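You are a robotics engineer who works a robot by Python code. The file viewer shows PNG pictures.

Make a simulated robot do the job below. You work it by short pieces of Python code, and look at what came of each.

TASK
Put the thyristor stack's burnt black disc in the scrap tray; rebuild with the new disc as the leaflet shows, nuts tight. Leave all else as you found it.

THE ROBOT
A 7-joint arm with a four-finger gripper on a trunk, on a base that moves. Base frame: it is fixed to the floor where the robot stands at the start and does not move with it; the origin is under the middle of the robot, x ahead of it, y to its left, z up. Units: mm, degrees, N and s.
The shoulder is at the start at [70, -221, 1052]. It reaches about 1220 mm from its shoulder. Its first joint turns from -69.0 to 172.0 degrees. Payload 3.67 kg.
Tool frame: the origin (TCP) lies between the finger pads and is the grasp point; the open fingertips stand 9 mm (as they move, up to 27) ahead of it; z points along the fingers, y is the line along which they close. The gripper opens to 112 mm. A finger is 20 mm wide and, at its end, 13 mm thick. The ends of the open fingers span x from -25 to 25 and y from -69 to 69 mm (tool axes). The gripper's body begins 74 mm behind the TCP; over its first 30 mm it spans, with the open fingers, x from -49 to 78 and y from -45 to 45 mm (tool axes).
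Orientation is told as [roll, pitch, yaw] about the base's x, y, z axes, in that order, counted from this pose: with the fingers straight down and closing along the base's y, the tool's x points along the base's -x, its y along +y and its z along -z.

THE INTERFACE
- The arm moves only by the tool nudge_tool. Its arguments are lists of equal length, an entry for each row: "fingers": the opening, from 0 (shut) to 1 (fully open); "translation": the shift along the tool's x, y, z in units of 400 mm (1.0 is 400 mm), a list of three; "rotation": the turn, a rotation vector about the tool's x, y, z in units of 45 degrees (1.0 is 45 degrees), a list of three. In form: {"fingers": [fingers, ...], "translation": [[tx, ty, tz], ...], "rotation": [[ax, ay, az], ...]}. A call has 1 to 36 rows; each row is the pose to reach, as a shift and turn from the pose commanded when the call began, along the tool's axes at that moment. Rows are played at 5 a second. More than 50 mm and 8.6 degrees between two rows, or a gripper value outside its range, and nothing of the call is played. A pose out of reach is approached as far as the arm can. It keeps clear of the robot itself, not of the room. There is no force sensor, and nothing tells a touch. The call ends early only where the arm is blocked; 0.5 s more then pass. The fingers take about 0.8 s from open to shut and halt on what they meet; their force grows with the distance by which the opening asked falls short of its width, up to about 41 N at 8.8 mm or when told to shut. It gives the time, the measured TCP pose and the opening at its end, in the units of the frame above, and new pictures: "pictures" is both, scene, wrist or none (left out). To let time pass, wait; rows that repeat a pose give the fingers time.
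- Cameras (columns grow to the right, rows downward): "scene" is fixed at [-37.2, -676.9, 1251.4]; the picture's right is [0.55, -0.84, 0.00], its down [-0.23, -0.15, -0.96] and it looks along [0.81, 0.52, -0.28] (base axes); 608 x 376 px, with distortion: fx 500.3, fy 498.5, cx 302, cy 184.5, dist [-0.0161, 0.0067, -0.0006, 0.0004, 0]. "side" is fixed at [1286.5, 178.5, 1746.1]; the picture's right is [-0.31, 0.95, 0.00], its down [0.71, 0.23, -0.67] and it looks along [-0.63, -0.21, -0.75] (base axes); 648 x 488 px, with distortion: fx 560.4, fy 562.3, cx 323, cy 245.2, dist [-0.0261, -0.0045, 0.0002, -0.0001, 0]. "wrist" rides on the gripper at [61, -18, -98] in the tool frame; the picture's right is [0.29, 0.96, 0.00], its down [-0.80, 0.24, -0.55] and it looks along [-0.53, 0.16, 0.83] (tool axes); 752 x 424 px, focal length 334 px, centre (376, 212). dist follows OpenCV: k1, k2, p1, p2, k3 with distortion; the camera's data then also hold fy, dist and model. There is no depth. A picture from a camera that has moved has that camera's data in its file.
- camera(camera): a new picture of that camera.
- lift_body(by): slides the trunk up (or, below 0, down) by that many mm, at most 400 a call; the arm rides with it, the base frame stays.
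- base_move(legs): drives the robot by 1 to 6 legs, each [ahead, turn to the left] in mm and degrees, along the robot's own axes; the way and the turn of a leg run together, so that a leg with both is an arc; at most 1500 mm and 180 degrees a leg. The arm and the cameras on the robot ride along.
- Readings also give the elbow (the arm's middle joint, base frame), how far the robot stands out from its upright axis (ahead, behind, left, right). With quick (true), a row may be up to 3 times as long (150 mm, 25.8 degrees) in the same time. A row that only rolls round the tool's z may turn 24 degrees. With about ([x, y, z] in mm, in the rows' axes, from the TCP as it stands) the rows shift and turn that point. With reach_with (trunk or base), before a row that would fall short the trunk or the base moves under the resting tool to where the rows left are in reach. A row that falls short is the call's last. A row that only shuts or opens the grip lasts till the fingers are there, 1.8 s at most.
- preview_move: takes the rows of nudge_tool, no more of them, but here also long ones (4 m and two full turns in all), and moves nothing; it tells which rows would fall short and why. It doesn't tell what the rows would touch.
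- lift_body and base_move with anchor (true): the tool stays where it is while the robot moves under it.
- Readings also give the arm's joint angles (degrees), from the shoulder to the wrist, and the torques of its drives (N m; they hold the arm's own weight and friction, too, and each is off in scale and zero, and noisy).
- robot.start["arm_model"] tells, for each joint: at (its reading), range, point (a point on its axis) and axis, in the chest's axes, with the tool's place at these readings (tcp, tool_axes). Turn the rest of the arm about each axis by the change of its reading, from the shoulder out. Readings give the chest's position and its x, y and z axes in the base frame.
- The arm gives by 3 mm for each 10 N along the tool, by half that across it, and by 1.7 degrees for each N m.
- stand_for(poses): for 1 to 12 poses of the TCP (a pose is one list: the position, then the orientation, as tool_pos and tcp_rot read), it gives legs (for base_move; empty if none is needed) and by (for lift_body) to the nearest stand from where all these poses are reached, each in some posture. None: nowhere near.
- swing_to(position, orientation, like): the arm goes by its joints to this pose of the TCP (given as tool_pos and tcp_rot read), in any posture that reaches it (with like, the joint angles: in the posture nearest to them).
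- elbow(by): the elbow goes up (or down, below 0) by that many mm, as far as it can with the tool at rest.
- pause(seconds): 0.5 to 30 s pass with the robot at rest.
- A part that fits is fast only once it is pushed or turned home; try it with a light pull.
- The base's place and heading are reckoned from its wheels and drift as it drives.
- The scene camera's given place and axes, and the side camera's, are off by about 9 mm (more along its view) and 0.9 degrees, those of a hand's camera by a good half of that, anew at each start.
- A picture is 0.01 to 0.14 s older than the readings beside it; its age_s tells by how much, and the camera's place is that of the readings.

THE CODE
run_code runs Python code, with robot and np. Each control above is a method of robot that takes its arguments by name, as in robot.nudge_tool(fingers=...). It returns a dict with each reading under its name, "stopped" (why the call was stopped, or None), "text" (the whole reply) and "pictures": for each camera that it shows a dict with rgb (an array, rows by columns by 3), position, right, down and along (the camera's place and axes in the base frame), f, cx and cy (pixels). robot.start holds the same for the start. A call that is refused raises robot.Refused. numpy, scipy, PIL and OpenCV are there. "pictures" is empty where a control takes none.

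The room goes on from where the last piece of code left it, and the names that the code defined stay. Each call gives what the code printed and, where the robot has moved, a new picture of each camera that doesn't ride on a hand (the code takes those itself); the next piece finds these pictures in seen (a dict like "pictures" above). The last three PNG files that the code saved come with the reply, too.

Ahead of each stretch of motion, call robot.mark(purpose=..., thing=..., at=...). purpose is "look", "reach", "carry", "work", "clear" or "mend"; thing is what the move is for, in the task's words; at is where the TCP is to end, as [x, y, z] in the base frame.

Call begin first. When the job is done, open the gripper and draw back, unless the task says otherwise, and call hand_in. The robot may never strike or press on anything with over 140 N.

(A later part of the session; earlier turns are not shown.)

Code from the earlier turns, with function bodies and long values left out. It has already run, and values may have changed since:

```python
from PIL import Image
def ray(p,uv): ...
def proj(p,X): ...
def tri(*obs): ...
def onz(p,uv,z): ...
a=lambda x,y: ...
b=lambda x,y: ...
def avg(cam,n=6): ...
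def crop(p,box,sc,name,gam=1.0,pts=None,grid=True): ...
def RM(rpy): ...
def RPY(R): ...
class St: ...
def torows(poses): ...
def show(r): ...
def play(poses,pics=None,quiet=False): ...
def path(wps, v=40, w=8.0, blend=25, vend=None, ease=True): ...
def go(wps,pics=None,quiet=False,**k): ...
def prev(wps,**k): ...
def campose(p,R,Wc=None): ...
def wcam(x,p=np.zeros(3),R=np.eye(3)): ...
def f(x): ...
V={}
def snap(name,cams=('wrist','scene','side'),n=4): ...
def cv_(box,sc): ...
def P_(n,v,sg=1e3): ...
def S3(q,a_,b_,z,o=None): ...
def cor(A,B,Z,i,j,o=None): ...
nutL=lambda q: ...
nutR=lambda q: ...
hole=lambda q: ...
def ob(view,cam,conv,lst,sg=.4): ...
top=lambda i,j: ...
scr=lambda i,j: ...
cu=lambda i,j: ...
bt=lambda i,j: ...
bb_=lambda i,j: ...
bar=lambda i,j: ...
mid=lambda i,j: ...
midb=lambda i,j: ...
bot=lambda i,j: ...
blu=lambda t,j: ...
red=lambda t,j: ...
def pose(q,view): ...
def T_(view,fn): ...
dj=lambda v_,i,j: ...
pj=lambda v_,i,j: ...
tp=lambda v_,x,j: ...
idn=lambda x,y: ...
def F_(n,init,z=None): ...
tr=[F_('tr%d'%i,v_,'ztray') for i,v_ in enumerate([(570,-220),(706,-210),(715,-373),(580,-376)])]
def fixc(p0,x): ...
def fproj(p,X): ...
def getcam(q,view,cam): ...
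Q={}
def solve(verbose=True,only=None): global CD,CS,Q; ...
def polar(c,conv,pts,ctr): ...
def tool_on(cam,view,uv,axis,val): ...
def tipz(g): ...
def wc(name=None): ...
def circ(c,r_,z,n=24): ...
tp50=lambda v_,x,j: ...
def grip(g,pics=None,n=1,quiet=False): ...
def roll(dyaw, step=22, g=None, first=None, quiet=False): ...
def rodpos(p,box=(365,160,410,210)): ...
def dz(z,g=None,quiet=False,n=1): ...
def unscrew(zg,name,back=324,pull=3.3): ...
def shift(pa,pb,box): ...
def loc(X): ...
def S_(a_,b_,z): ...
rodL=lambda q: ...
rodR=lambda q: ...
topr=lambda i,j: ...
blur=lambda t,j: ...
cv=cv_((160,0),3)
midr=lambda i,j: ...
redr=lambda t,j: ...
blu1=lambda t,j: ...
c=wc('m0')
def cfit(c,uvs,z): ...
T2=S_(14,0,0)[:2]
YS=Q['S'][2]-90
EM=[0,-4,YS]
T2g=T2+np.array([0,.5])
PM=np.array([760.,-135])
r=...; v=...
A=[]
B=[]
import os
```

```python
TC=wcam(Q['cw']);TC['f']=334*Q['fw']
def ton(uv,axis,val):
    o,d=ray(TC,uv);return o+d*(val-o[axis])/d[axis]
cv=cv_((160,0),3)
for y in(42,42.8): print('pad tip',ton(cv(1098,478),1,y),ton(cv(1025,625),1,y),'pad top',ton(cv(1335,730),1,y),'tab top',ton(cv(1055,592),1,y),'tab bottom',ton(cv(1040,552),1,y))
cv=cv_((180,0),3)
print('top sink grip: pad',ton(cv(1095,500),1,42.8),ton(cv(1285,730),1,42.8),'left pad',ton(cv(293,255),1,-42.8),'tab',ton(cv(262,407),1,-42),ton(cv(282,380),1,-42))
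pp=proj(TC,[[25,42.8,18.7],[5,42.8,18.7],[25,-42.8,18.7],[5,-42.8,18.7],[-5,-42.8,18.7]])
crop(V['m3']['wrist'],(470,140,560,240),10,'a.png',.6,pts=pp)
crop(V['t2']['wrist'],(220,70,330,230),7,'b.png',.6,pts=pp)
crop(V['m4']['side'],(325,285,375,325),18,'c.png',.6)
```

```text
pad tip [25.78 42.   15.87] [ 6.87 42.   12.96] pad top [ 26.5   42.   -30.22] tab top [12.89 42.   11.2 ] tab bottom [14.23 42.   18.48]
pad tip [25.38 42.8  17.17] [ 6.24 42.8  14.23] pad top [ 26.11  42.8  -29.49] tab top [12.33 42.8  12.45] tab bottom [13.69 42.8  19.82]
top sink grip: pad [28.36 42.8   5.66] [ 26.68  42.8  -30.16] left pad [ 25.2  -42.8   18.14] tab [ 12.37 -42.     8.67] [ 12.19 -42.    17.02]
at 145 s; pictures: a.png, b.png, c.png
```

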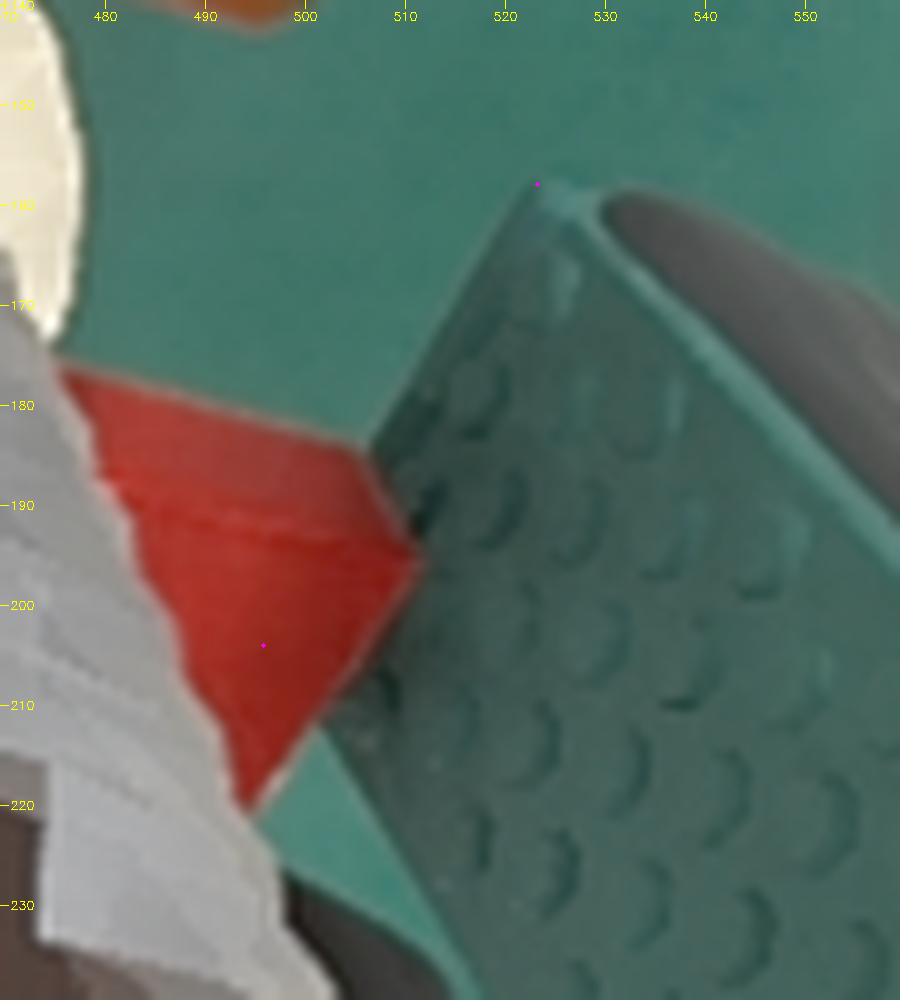

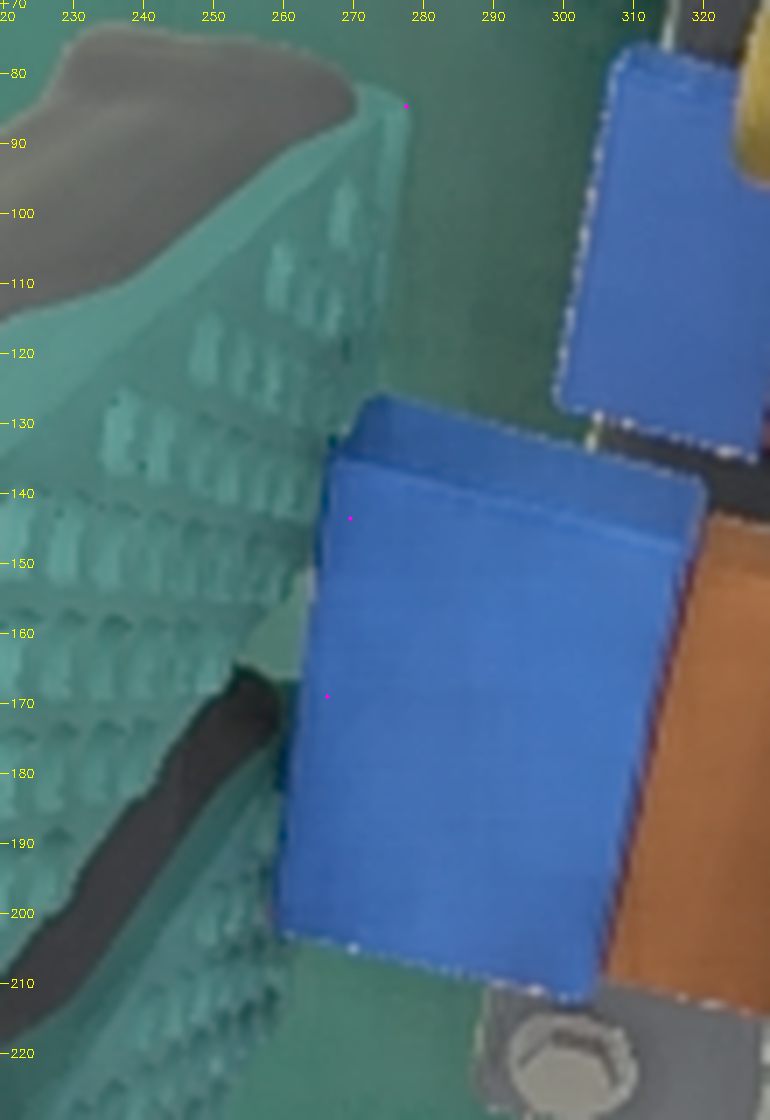

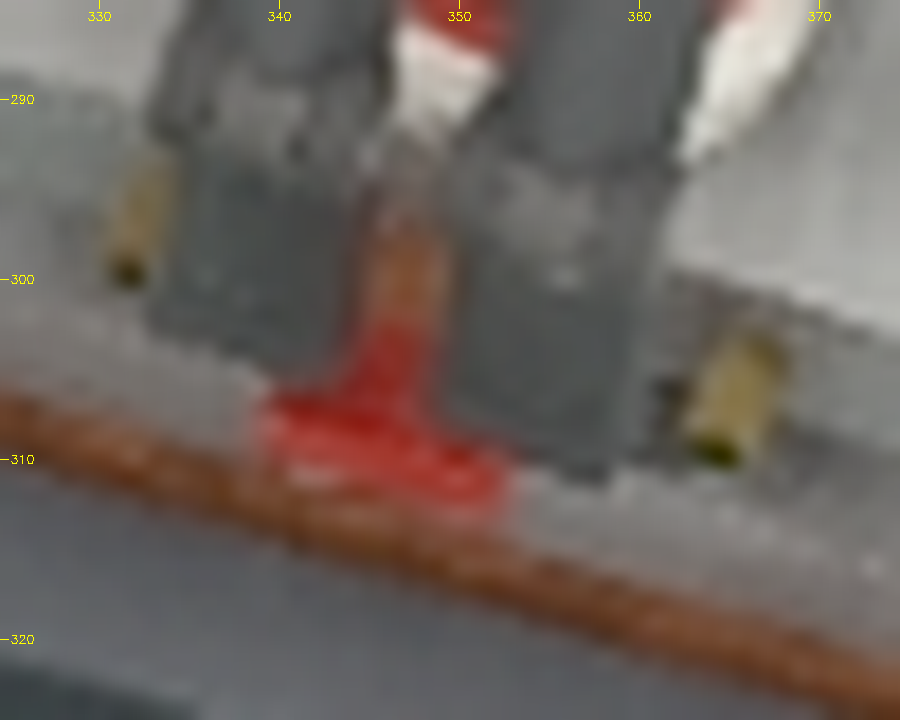

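```python
robot.mark(purpose='mend',thing='middle heat sink: grip again, deeper',at=[*T2g,907.5])
r=grip(102)
EM=[0,-3,YS];T2g=T2+np.array([0,.8])
r=go([([*T2g,907.5],EM,102)],v=8)
v=snap('m5')
r=grip(0);v=snap('m6')
robot.mark(purpose='carry',thing='middle heat sink with the good disc',at=[*PM,842])
r=dz(911,n=2);v=snap('m7')
def sinkrise(a_,b_): return -shift(V[a_]['scene'],V[b_]['scene'],(204,218,234,236))[1]*2.05
print('sink rose',sinkrise('m5','m6'),sinkrise('m5','m7'),'hand',-shift(V['m6']['scene'],V['m7']['scene'],(176,140,220,170))[1]*2)
crop(V['m7']['wrist'],(160,0,640,400),3,'a.png',.8)
def strip(keys,cam,box,sc,name,gam=.7):
    A=[]
    for k in keys:
        crop(V[k][cam],box,sc,name,gam);A.append(np.array(Image.open(name)))
    Image.fromarray(np.hstack(A)).save(name)
strip(('m5','m6','m7'),'scene',(160,160,240,245),7,'b.png')
```

```text
t 145.3 pos [651.6, 34.1, 925.6] rot [0.1, -4.1, -92.7] gap 102.4 stop None | cmd [650.94  34.09 924.  ] [  0.    -4.   -92.63] 
  q [87.5, 24.5, 75.5, 106.1, 83.0, 79.9, -4.5] tau [48.64, -1.36, 27.67, 0.68, -0.57, -0.1, -0.31] chest z 1299.7
t 146.4 pos [651.7, 34.3, 909.1] rot [-0.3, -3.0, -92.8] gap 102.4 stop None | cmd [650.94  34.39 907.5 ] [  0.    -3.   -92.63] 
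  q [85.6, 24.9, 75.7, 105.5, 81.6, 78.6, -5.0] tau [47.84, -1.24, 28.65, 1.35, -0.61, -0.23, -0.27] chest z 1300.3
t 147.4 pos [652.2, 34.8, 909.4] rot [0.0, -2.9, -92.8] gap 84.0 stop None | cmd [650.94  34.39 907.5 ] [  0.    -3.   -92.63] 
  q [85.7, 24.9, 75.7, 105.7, 81.4, 78.5, -4.8] tau [48.66, -1.32, 27.33, 0.07, -0.63, -0.02, -0.21] chest z 1300.3
t 148.2 pos [651.6, 36.1, 911.0] rot [-0.1, -2.9, -92.8] gap 84.0 stop None | cmd [650.94  34.39 911.  ] [  0.    -3.   -92.63] 
  q [85.8, 24.9, 75.7, 105.8, 81.6, 78.6, -4.8] tau [51.51, -1.21, 30.88, 0.41, -0.38, 0.05, -0.36] chest z 1300.2
sink rose 0.038349914550781246 0.9676628112792968 hand 1.371795654296875
at 148 s; pictures: scene, side, a.png, b.png
```

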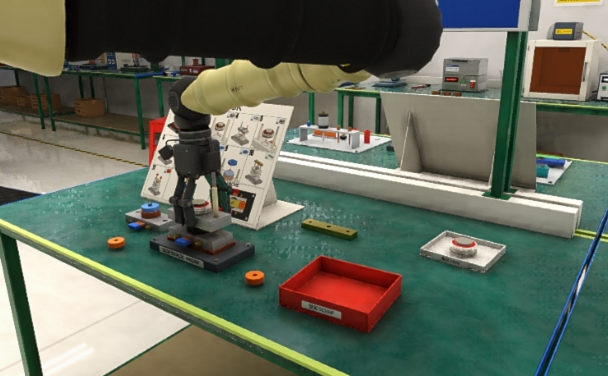

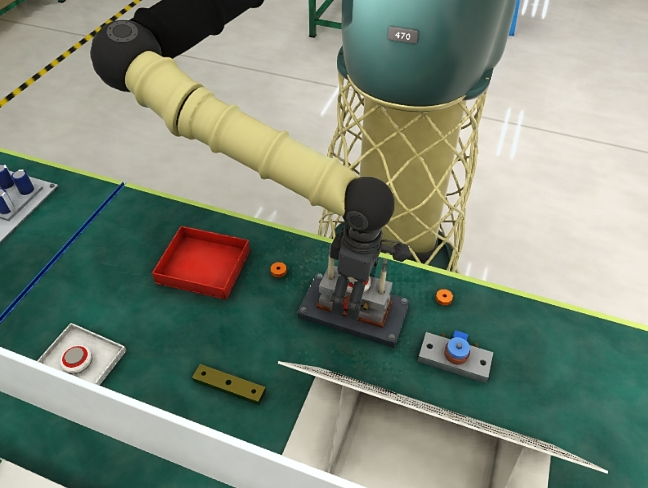

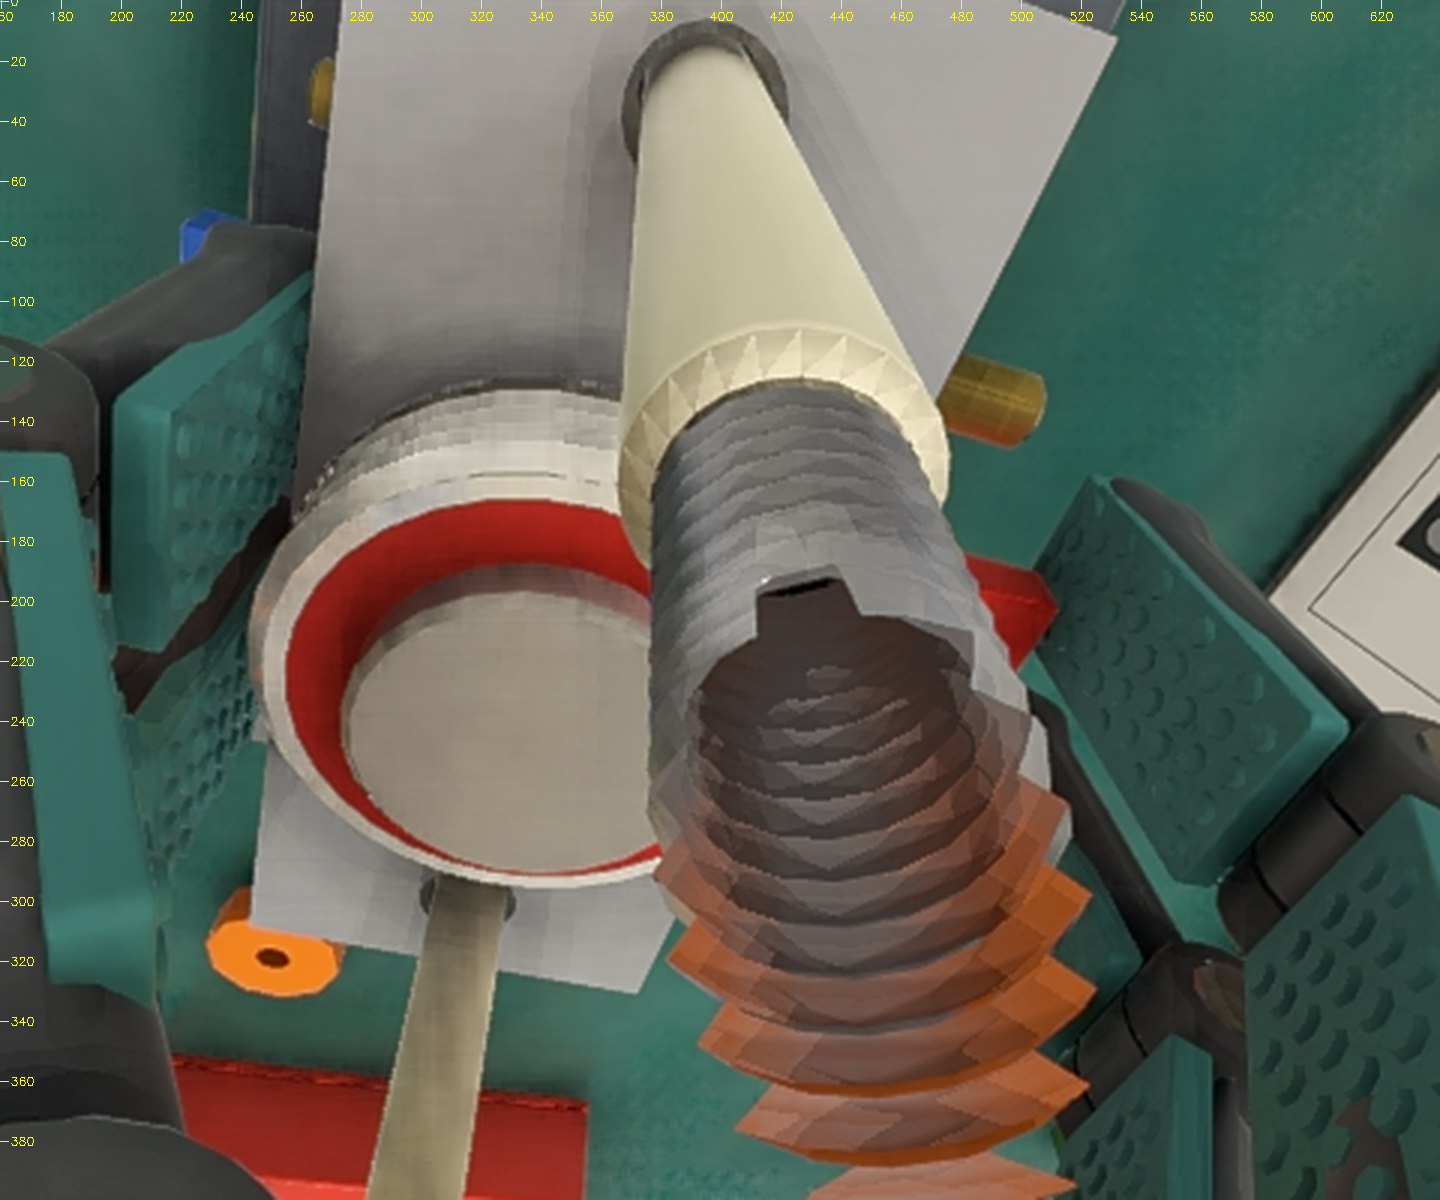

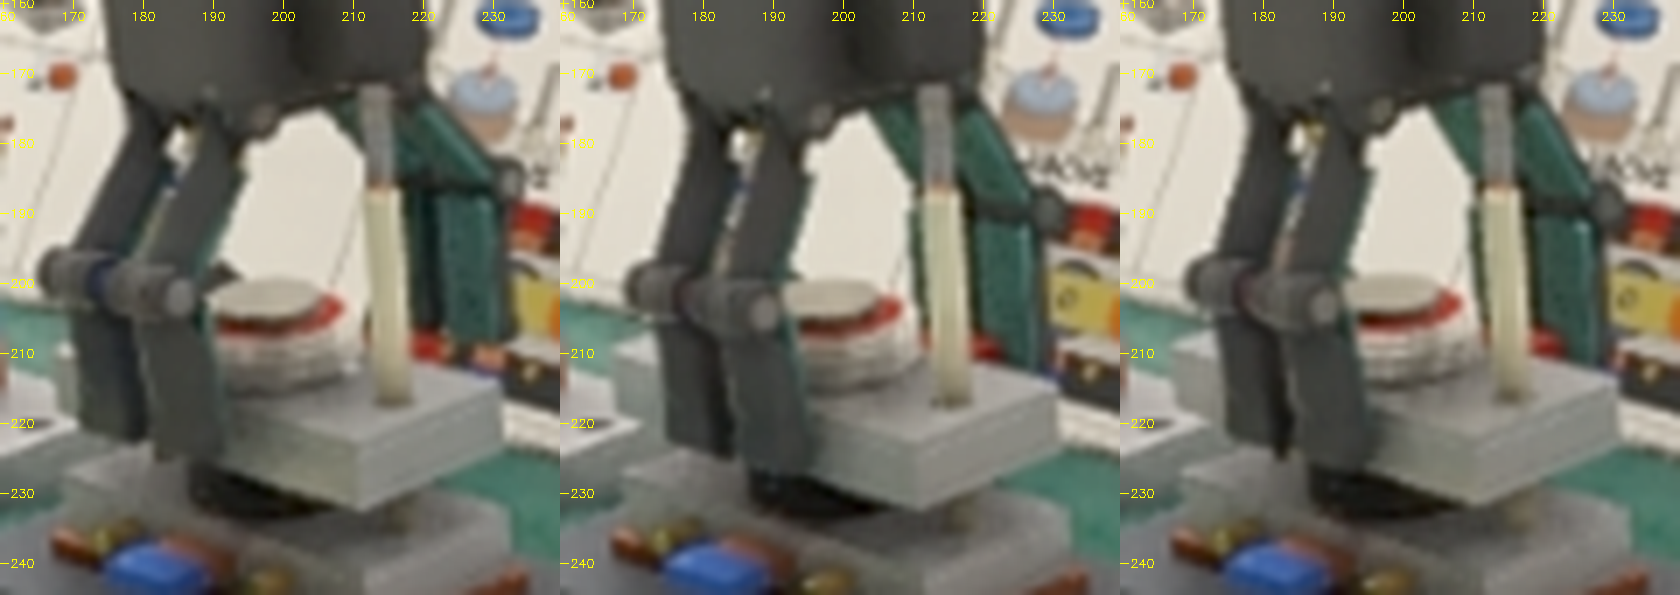

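```python
for i,z in enumerate((915,920,928)):
    r=dz(z,n=2);v=snap('m8%d'%i,('wrist','scene'))
    d=shift(V['m7']['wrist'],v['wrist'],(270,200,360,300));print('in-hand shift',d)
    if r['joint torques'][2]>35 or np.abs(d).max()>1.5 or r['finger_gap']<83: break
crop(v['wrist'],(160,0,640,400),3,'a.png',.8)
crop(v['scene'],(140,130,250,250),9,'c.png',.7)
```

```text
t 149.0 pos [651.3, 35.2, 916.1] rot [0.0, -2.9, -92.8] gap 84.0 stop None | cmd [650.94  34.39 915.  ] [  0.    -3.   -92.63] 
  q [86.2, 25.0, 75.9, 106.0, 82.0, 78.8, -4.7] tau [50.29, -1.72, 31.7, 1.73, -0.33, 0.13, -0.25] chest z 1300.3
in-hand shift [-0.01  0.  ]
t 149.7 pos [651.7, 35.2, 921.3] rot [0.0, -2.9, -92.8] gap 84.0 stop None | cmd [650.94  34.39 920.  ] [  0.    -3.   -92.63] 
  q [86.6, 25.1, 76.0, 106.3, 82.3, 79.0, -4.7] tau [51.58, -1.49, 32.55, 1.7, -0.22, 0.05, -0.18] chest z 1300.3
in-hand shift [0.11 0.03]
t 150.5 pos [651.4, 35.4, 929.0] rot [-0.1, -2.9, -92.8] gap 84.0 stop None | cmd [650.94  34.39 928.  ] [  0.    -3.   -92.63] 
  q [87.2, 25.2, 76.3, 106.5, 83.0, 79.4, -4.8] tau [51.95, -2.21, 31.84, -0.51, -0.35, 0.08, -0.29] chest z 1300.3
in-hand shift [ 0.01 -0.05]
at 151 s; pictures: scene, side, a.png, c.png
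```

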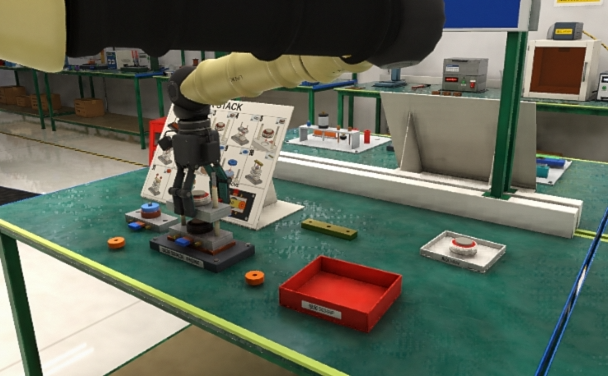

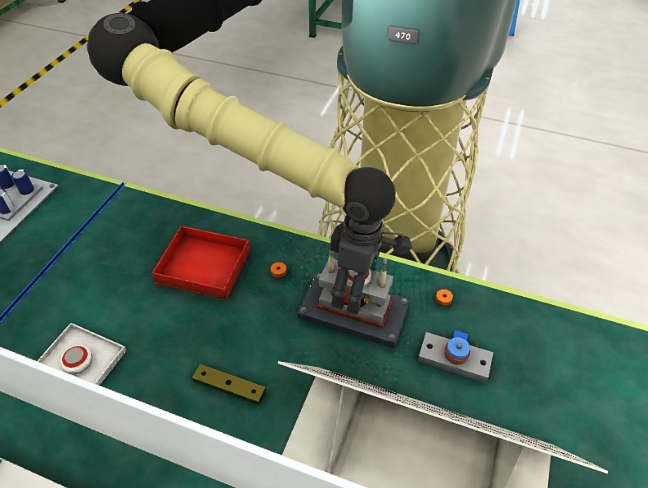

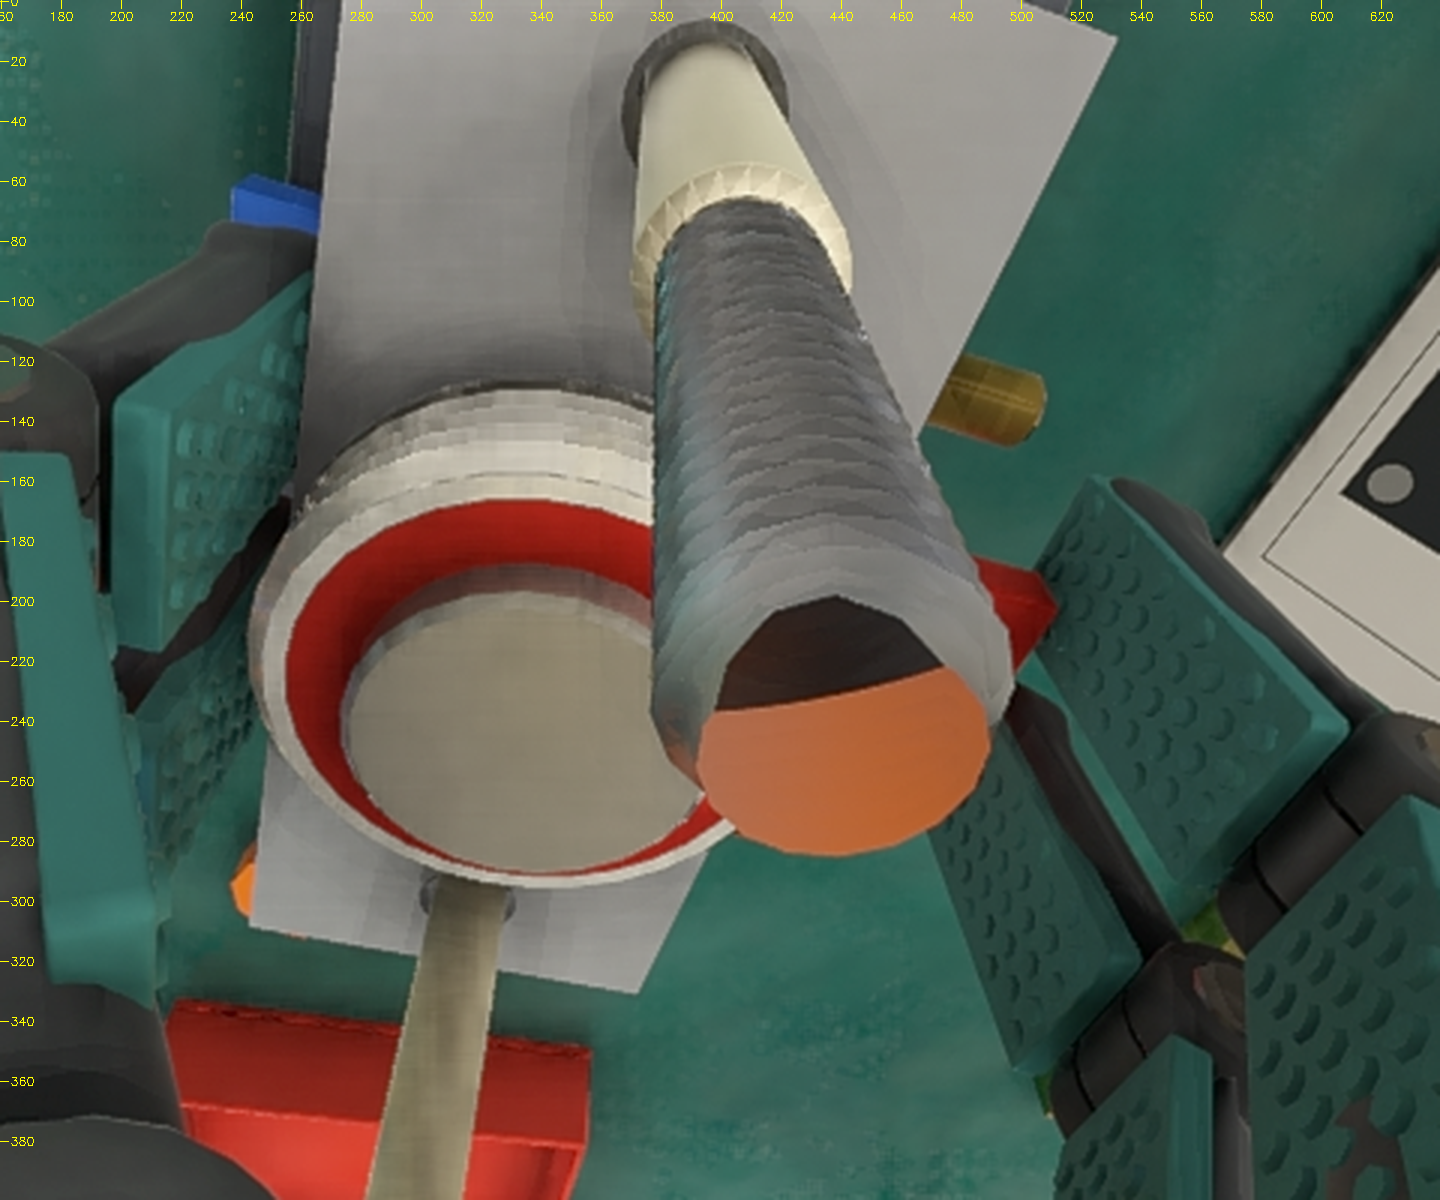

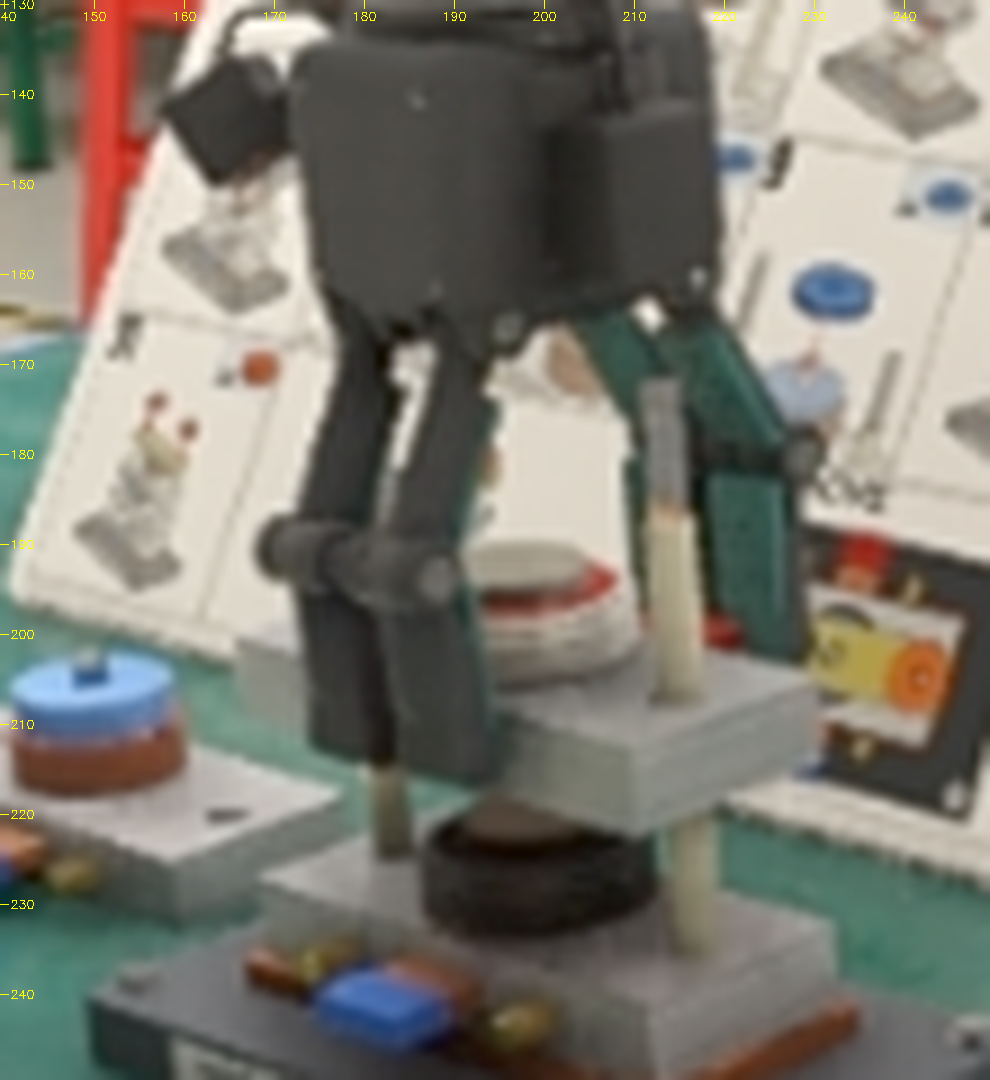

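```python
def held(ref,v,box=(270,200,340,300)):
    d=shift(V[ref]['wrist'],v['wrist'],box);print('in-hand shift',d);return np.abs(d).max()<2
r=go([([*T2g,1025],EM,0)],v=12)
v=snap('m9')
crop(v['wrist'],(160,0,640,400),3,'a.png',.8)
crop(v['scene'],(140,130,250,250),9,'b.png',.7)
if held('m7',v) and r['finger_gap']>83:
    r=go([([*T2g,1042],EM,0),([*(PM+[-8,15]),1042],EM,0),([*PM,900],EM,0),([*PM,848],EM,0)],v=28,blend=35)
    ZPM=841.2
    r=dz(ZPM,n=3)
    v=snap('pm');held('m9',v);crop(v['wrist'],(160,0,640,400),3,'c.png',.8)
```

```text
t 153.0 pos [652.3, 34.2, 1027.1] rot [-0.1, -2.9, -92.8] gap 84.0 stop None | cmd [ 650.94   34.39 1025.  ] [  0.    -3.   -92.63] 
  q [92.0, 26.2, 80.6, 108.5, 88.8, 84.3, -4.9] tau [52.22, -0.89, 33.23, -1.24, -0.28, 0.01, -0.2] chest z 1310.0
in-hand shift [0.33 0.06]
t 156.6 pos [761.6, -135.4, 850.2] rot [-0.1, -2.9, -92.8] gap 84.0 stop None | cmd [ 760. -135.  848.] [  0.    -3.   -92.63] 
  q [81.9, 35.8, 74.6, 93.8, 80.3, 73.1, -26.4] tau [54.06, -0.14, 31.98, 1.4, -0.44, -0.02, -0.24] chest z 1308.6
t 157.4 pos [761.2, -136.1, 844.0] rot [-0.1, -3.0, -92.9] gap 84.0 stop None | cmd [ 760.  -135.   841.2] [  0.    -3.   -92.63] 
  q [81.6, 35.6, 74.3, 93.4, 80.0, 72.7, -26.4] tau [53.58, -0.8, 30.77, 0.68, -0.41, 0.01, -0.2] chest z 1308.6
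in-hand shift [-0.24 -0.2 ]
at 157 s; pictures: scene, side, a.png, b.png, c.png
```

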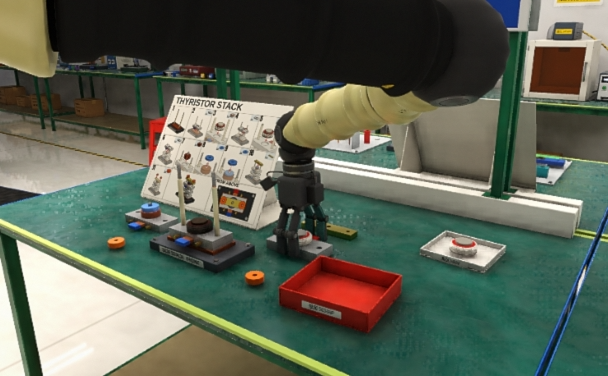

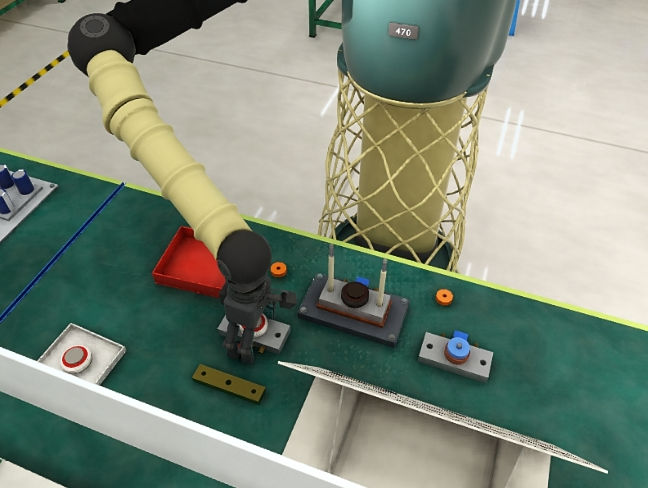

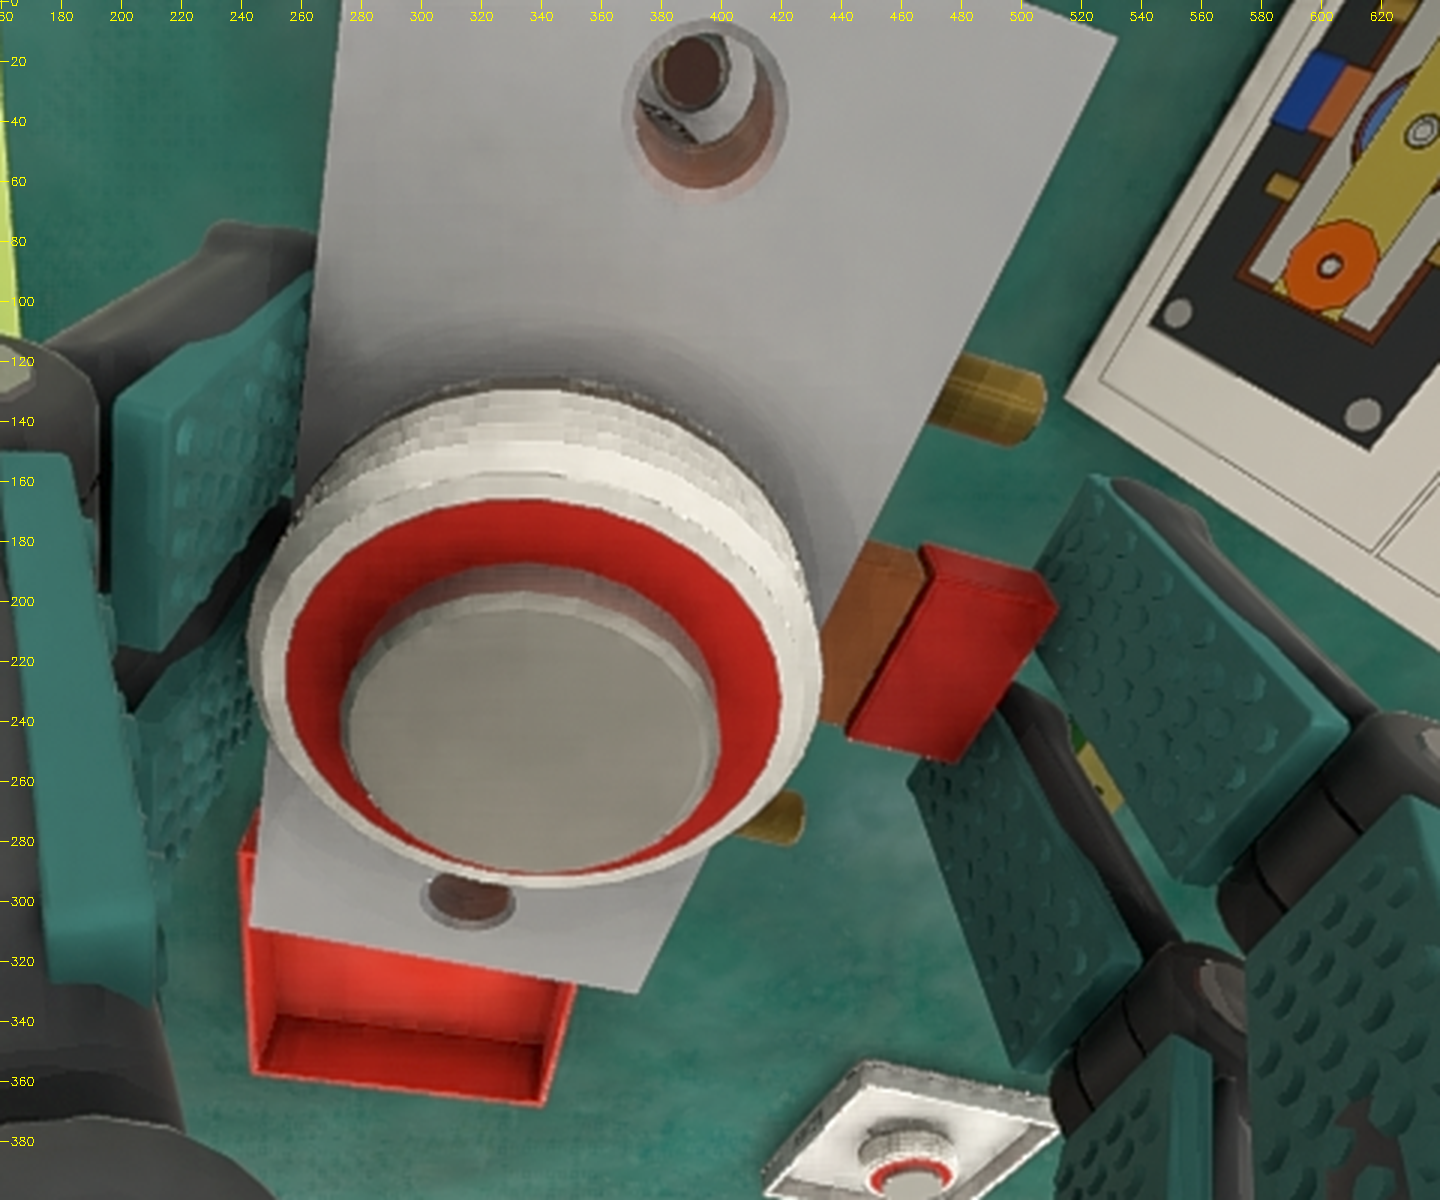

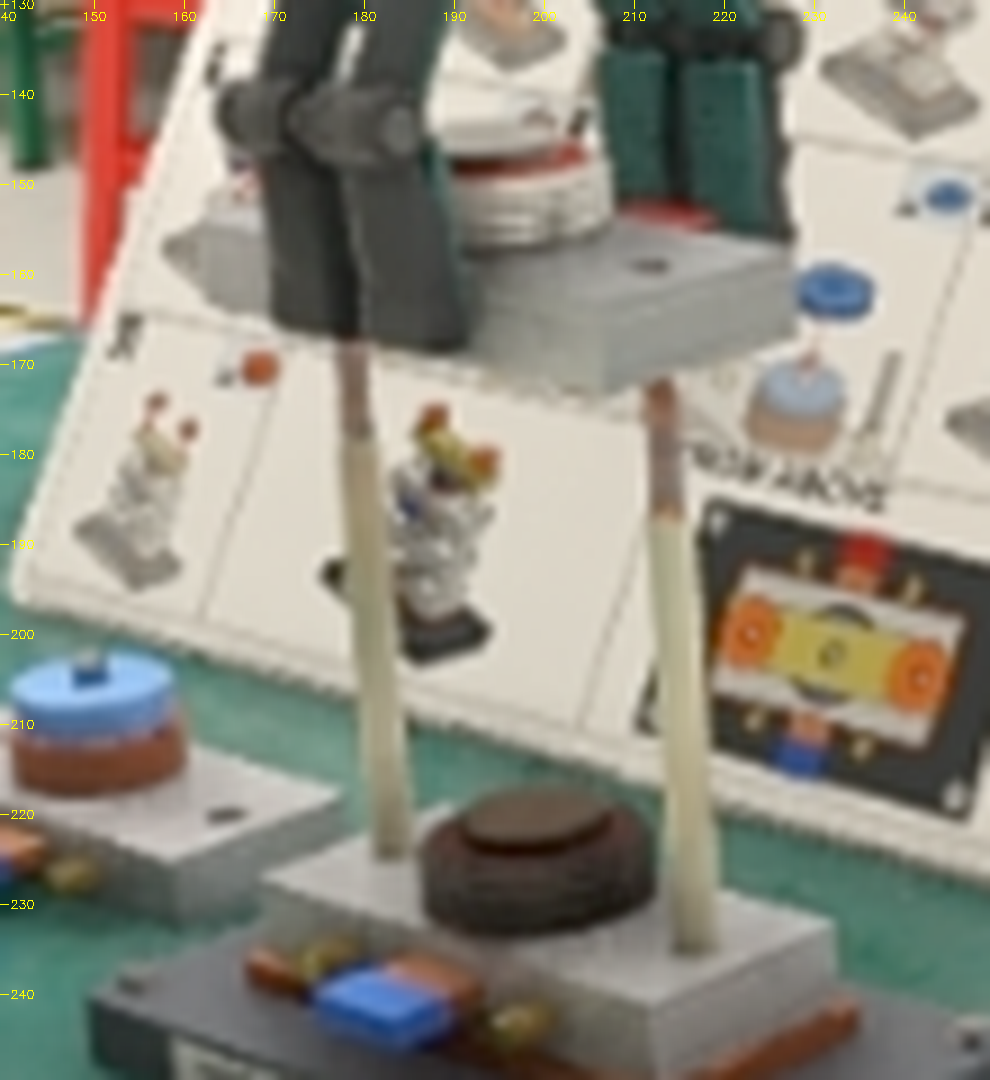

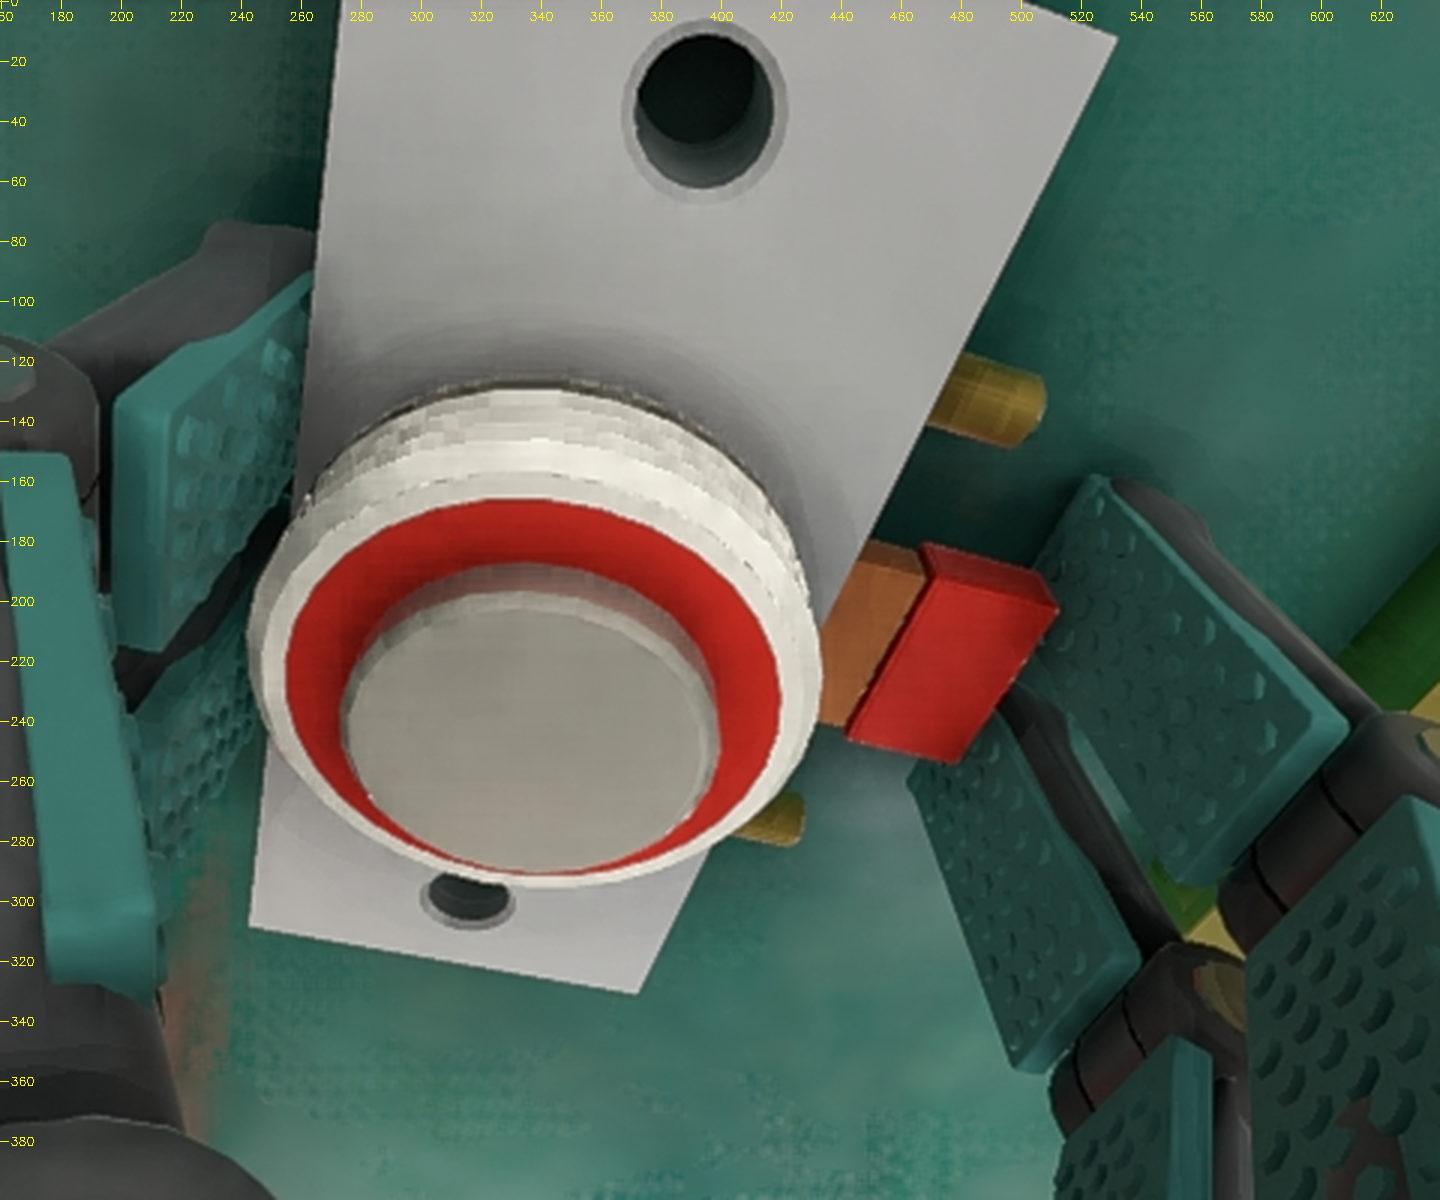

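```python
ZPM=840.4
r=dz(ZPM)
robot.mark(purpose='clear',thing='middle heat sink',at=[*PM,ZPM])
r=grip(102)
v=snap('pm3',('wrist',));held('pm',v);crop(v['wrist'],(160,0,640,400),3,'a.png',.8)
S0=Q['S'][:2].copy();YD=YS+37;ED=[0,0,YD]
robot.mark(purpose='reach',thing='burnt black disc',at=[*S0,895])
r=go([([*PM,900],EM,102),([740,-105,1050],[0,0,YD-15],80),([*S0,1052],ED,72),([*S0,935],ED,72)],blend=25)
v=snap('d0')
crop(v['wrist'],(200,0,560,330),4,'b.png',.6)
crop(v['scene'],(140,130,250,250),9,'c.png',.7)
```

```text
t 157.7 pos [761.2, -135.9, 844.0] rot [0.0, -2.8, -92.8] gap 84.0 stop None | cmd [ 760.  -135.   840.4] [  0.    -3.   -92.63] 
  q [81.5, 35.5, 74.3, 93.4, 80.0, 72.7, -26.4] tau [51.1, -0.75, 27.84, 1.07, -0.3, -0.35, -0.24] chest z 1308.7
t 158.6 pos [759.9, -135.0, 842.2] rot [0.1, -2.8, -92.8] gap 102.3 stop None | cmd [ 760.  -135.   840.4] [  0.    -3.   -92.63] 
  q [81.5, 35.6, 74.3, 93.5, 79.9, 72.5, -26.3] tau [49.17, 0.27, 26.66, 0.2, -0.6, -0.32, -0.25] chest z 1308.6
in-hand shift [2.39 0.4 ]
t 162.1 pos [637.3, 34.6, 936.6] rot [0.1, 0.1, -55.6] gap 72.0 stop None | cmd [636.95  34.23 935.  ] [  0.     0.   -55.63] 
  q [86.5, 26.9, 76.7, 109.0, 82.0, 76.9, -41.0] tau [46.59, -1.71, 27.2, 0.85, -0.61, -0.41, -0.14] chest z 1310.8
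at 162 s; pictures: scene, side, a.png, b.png, c.png
```

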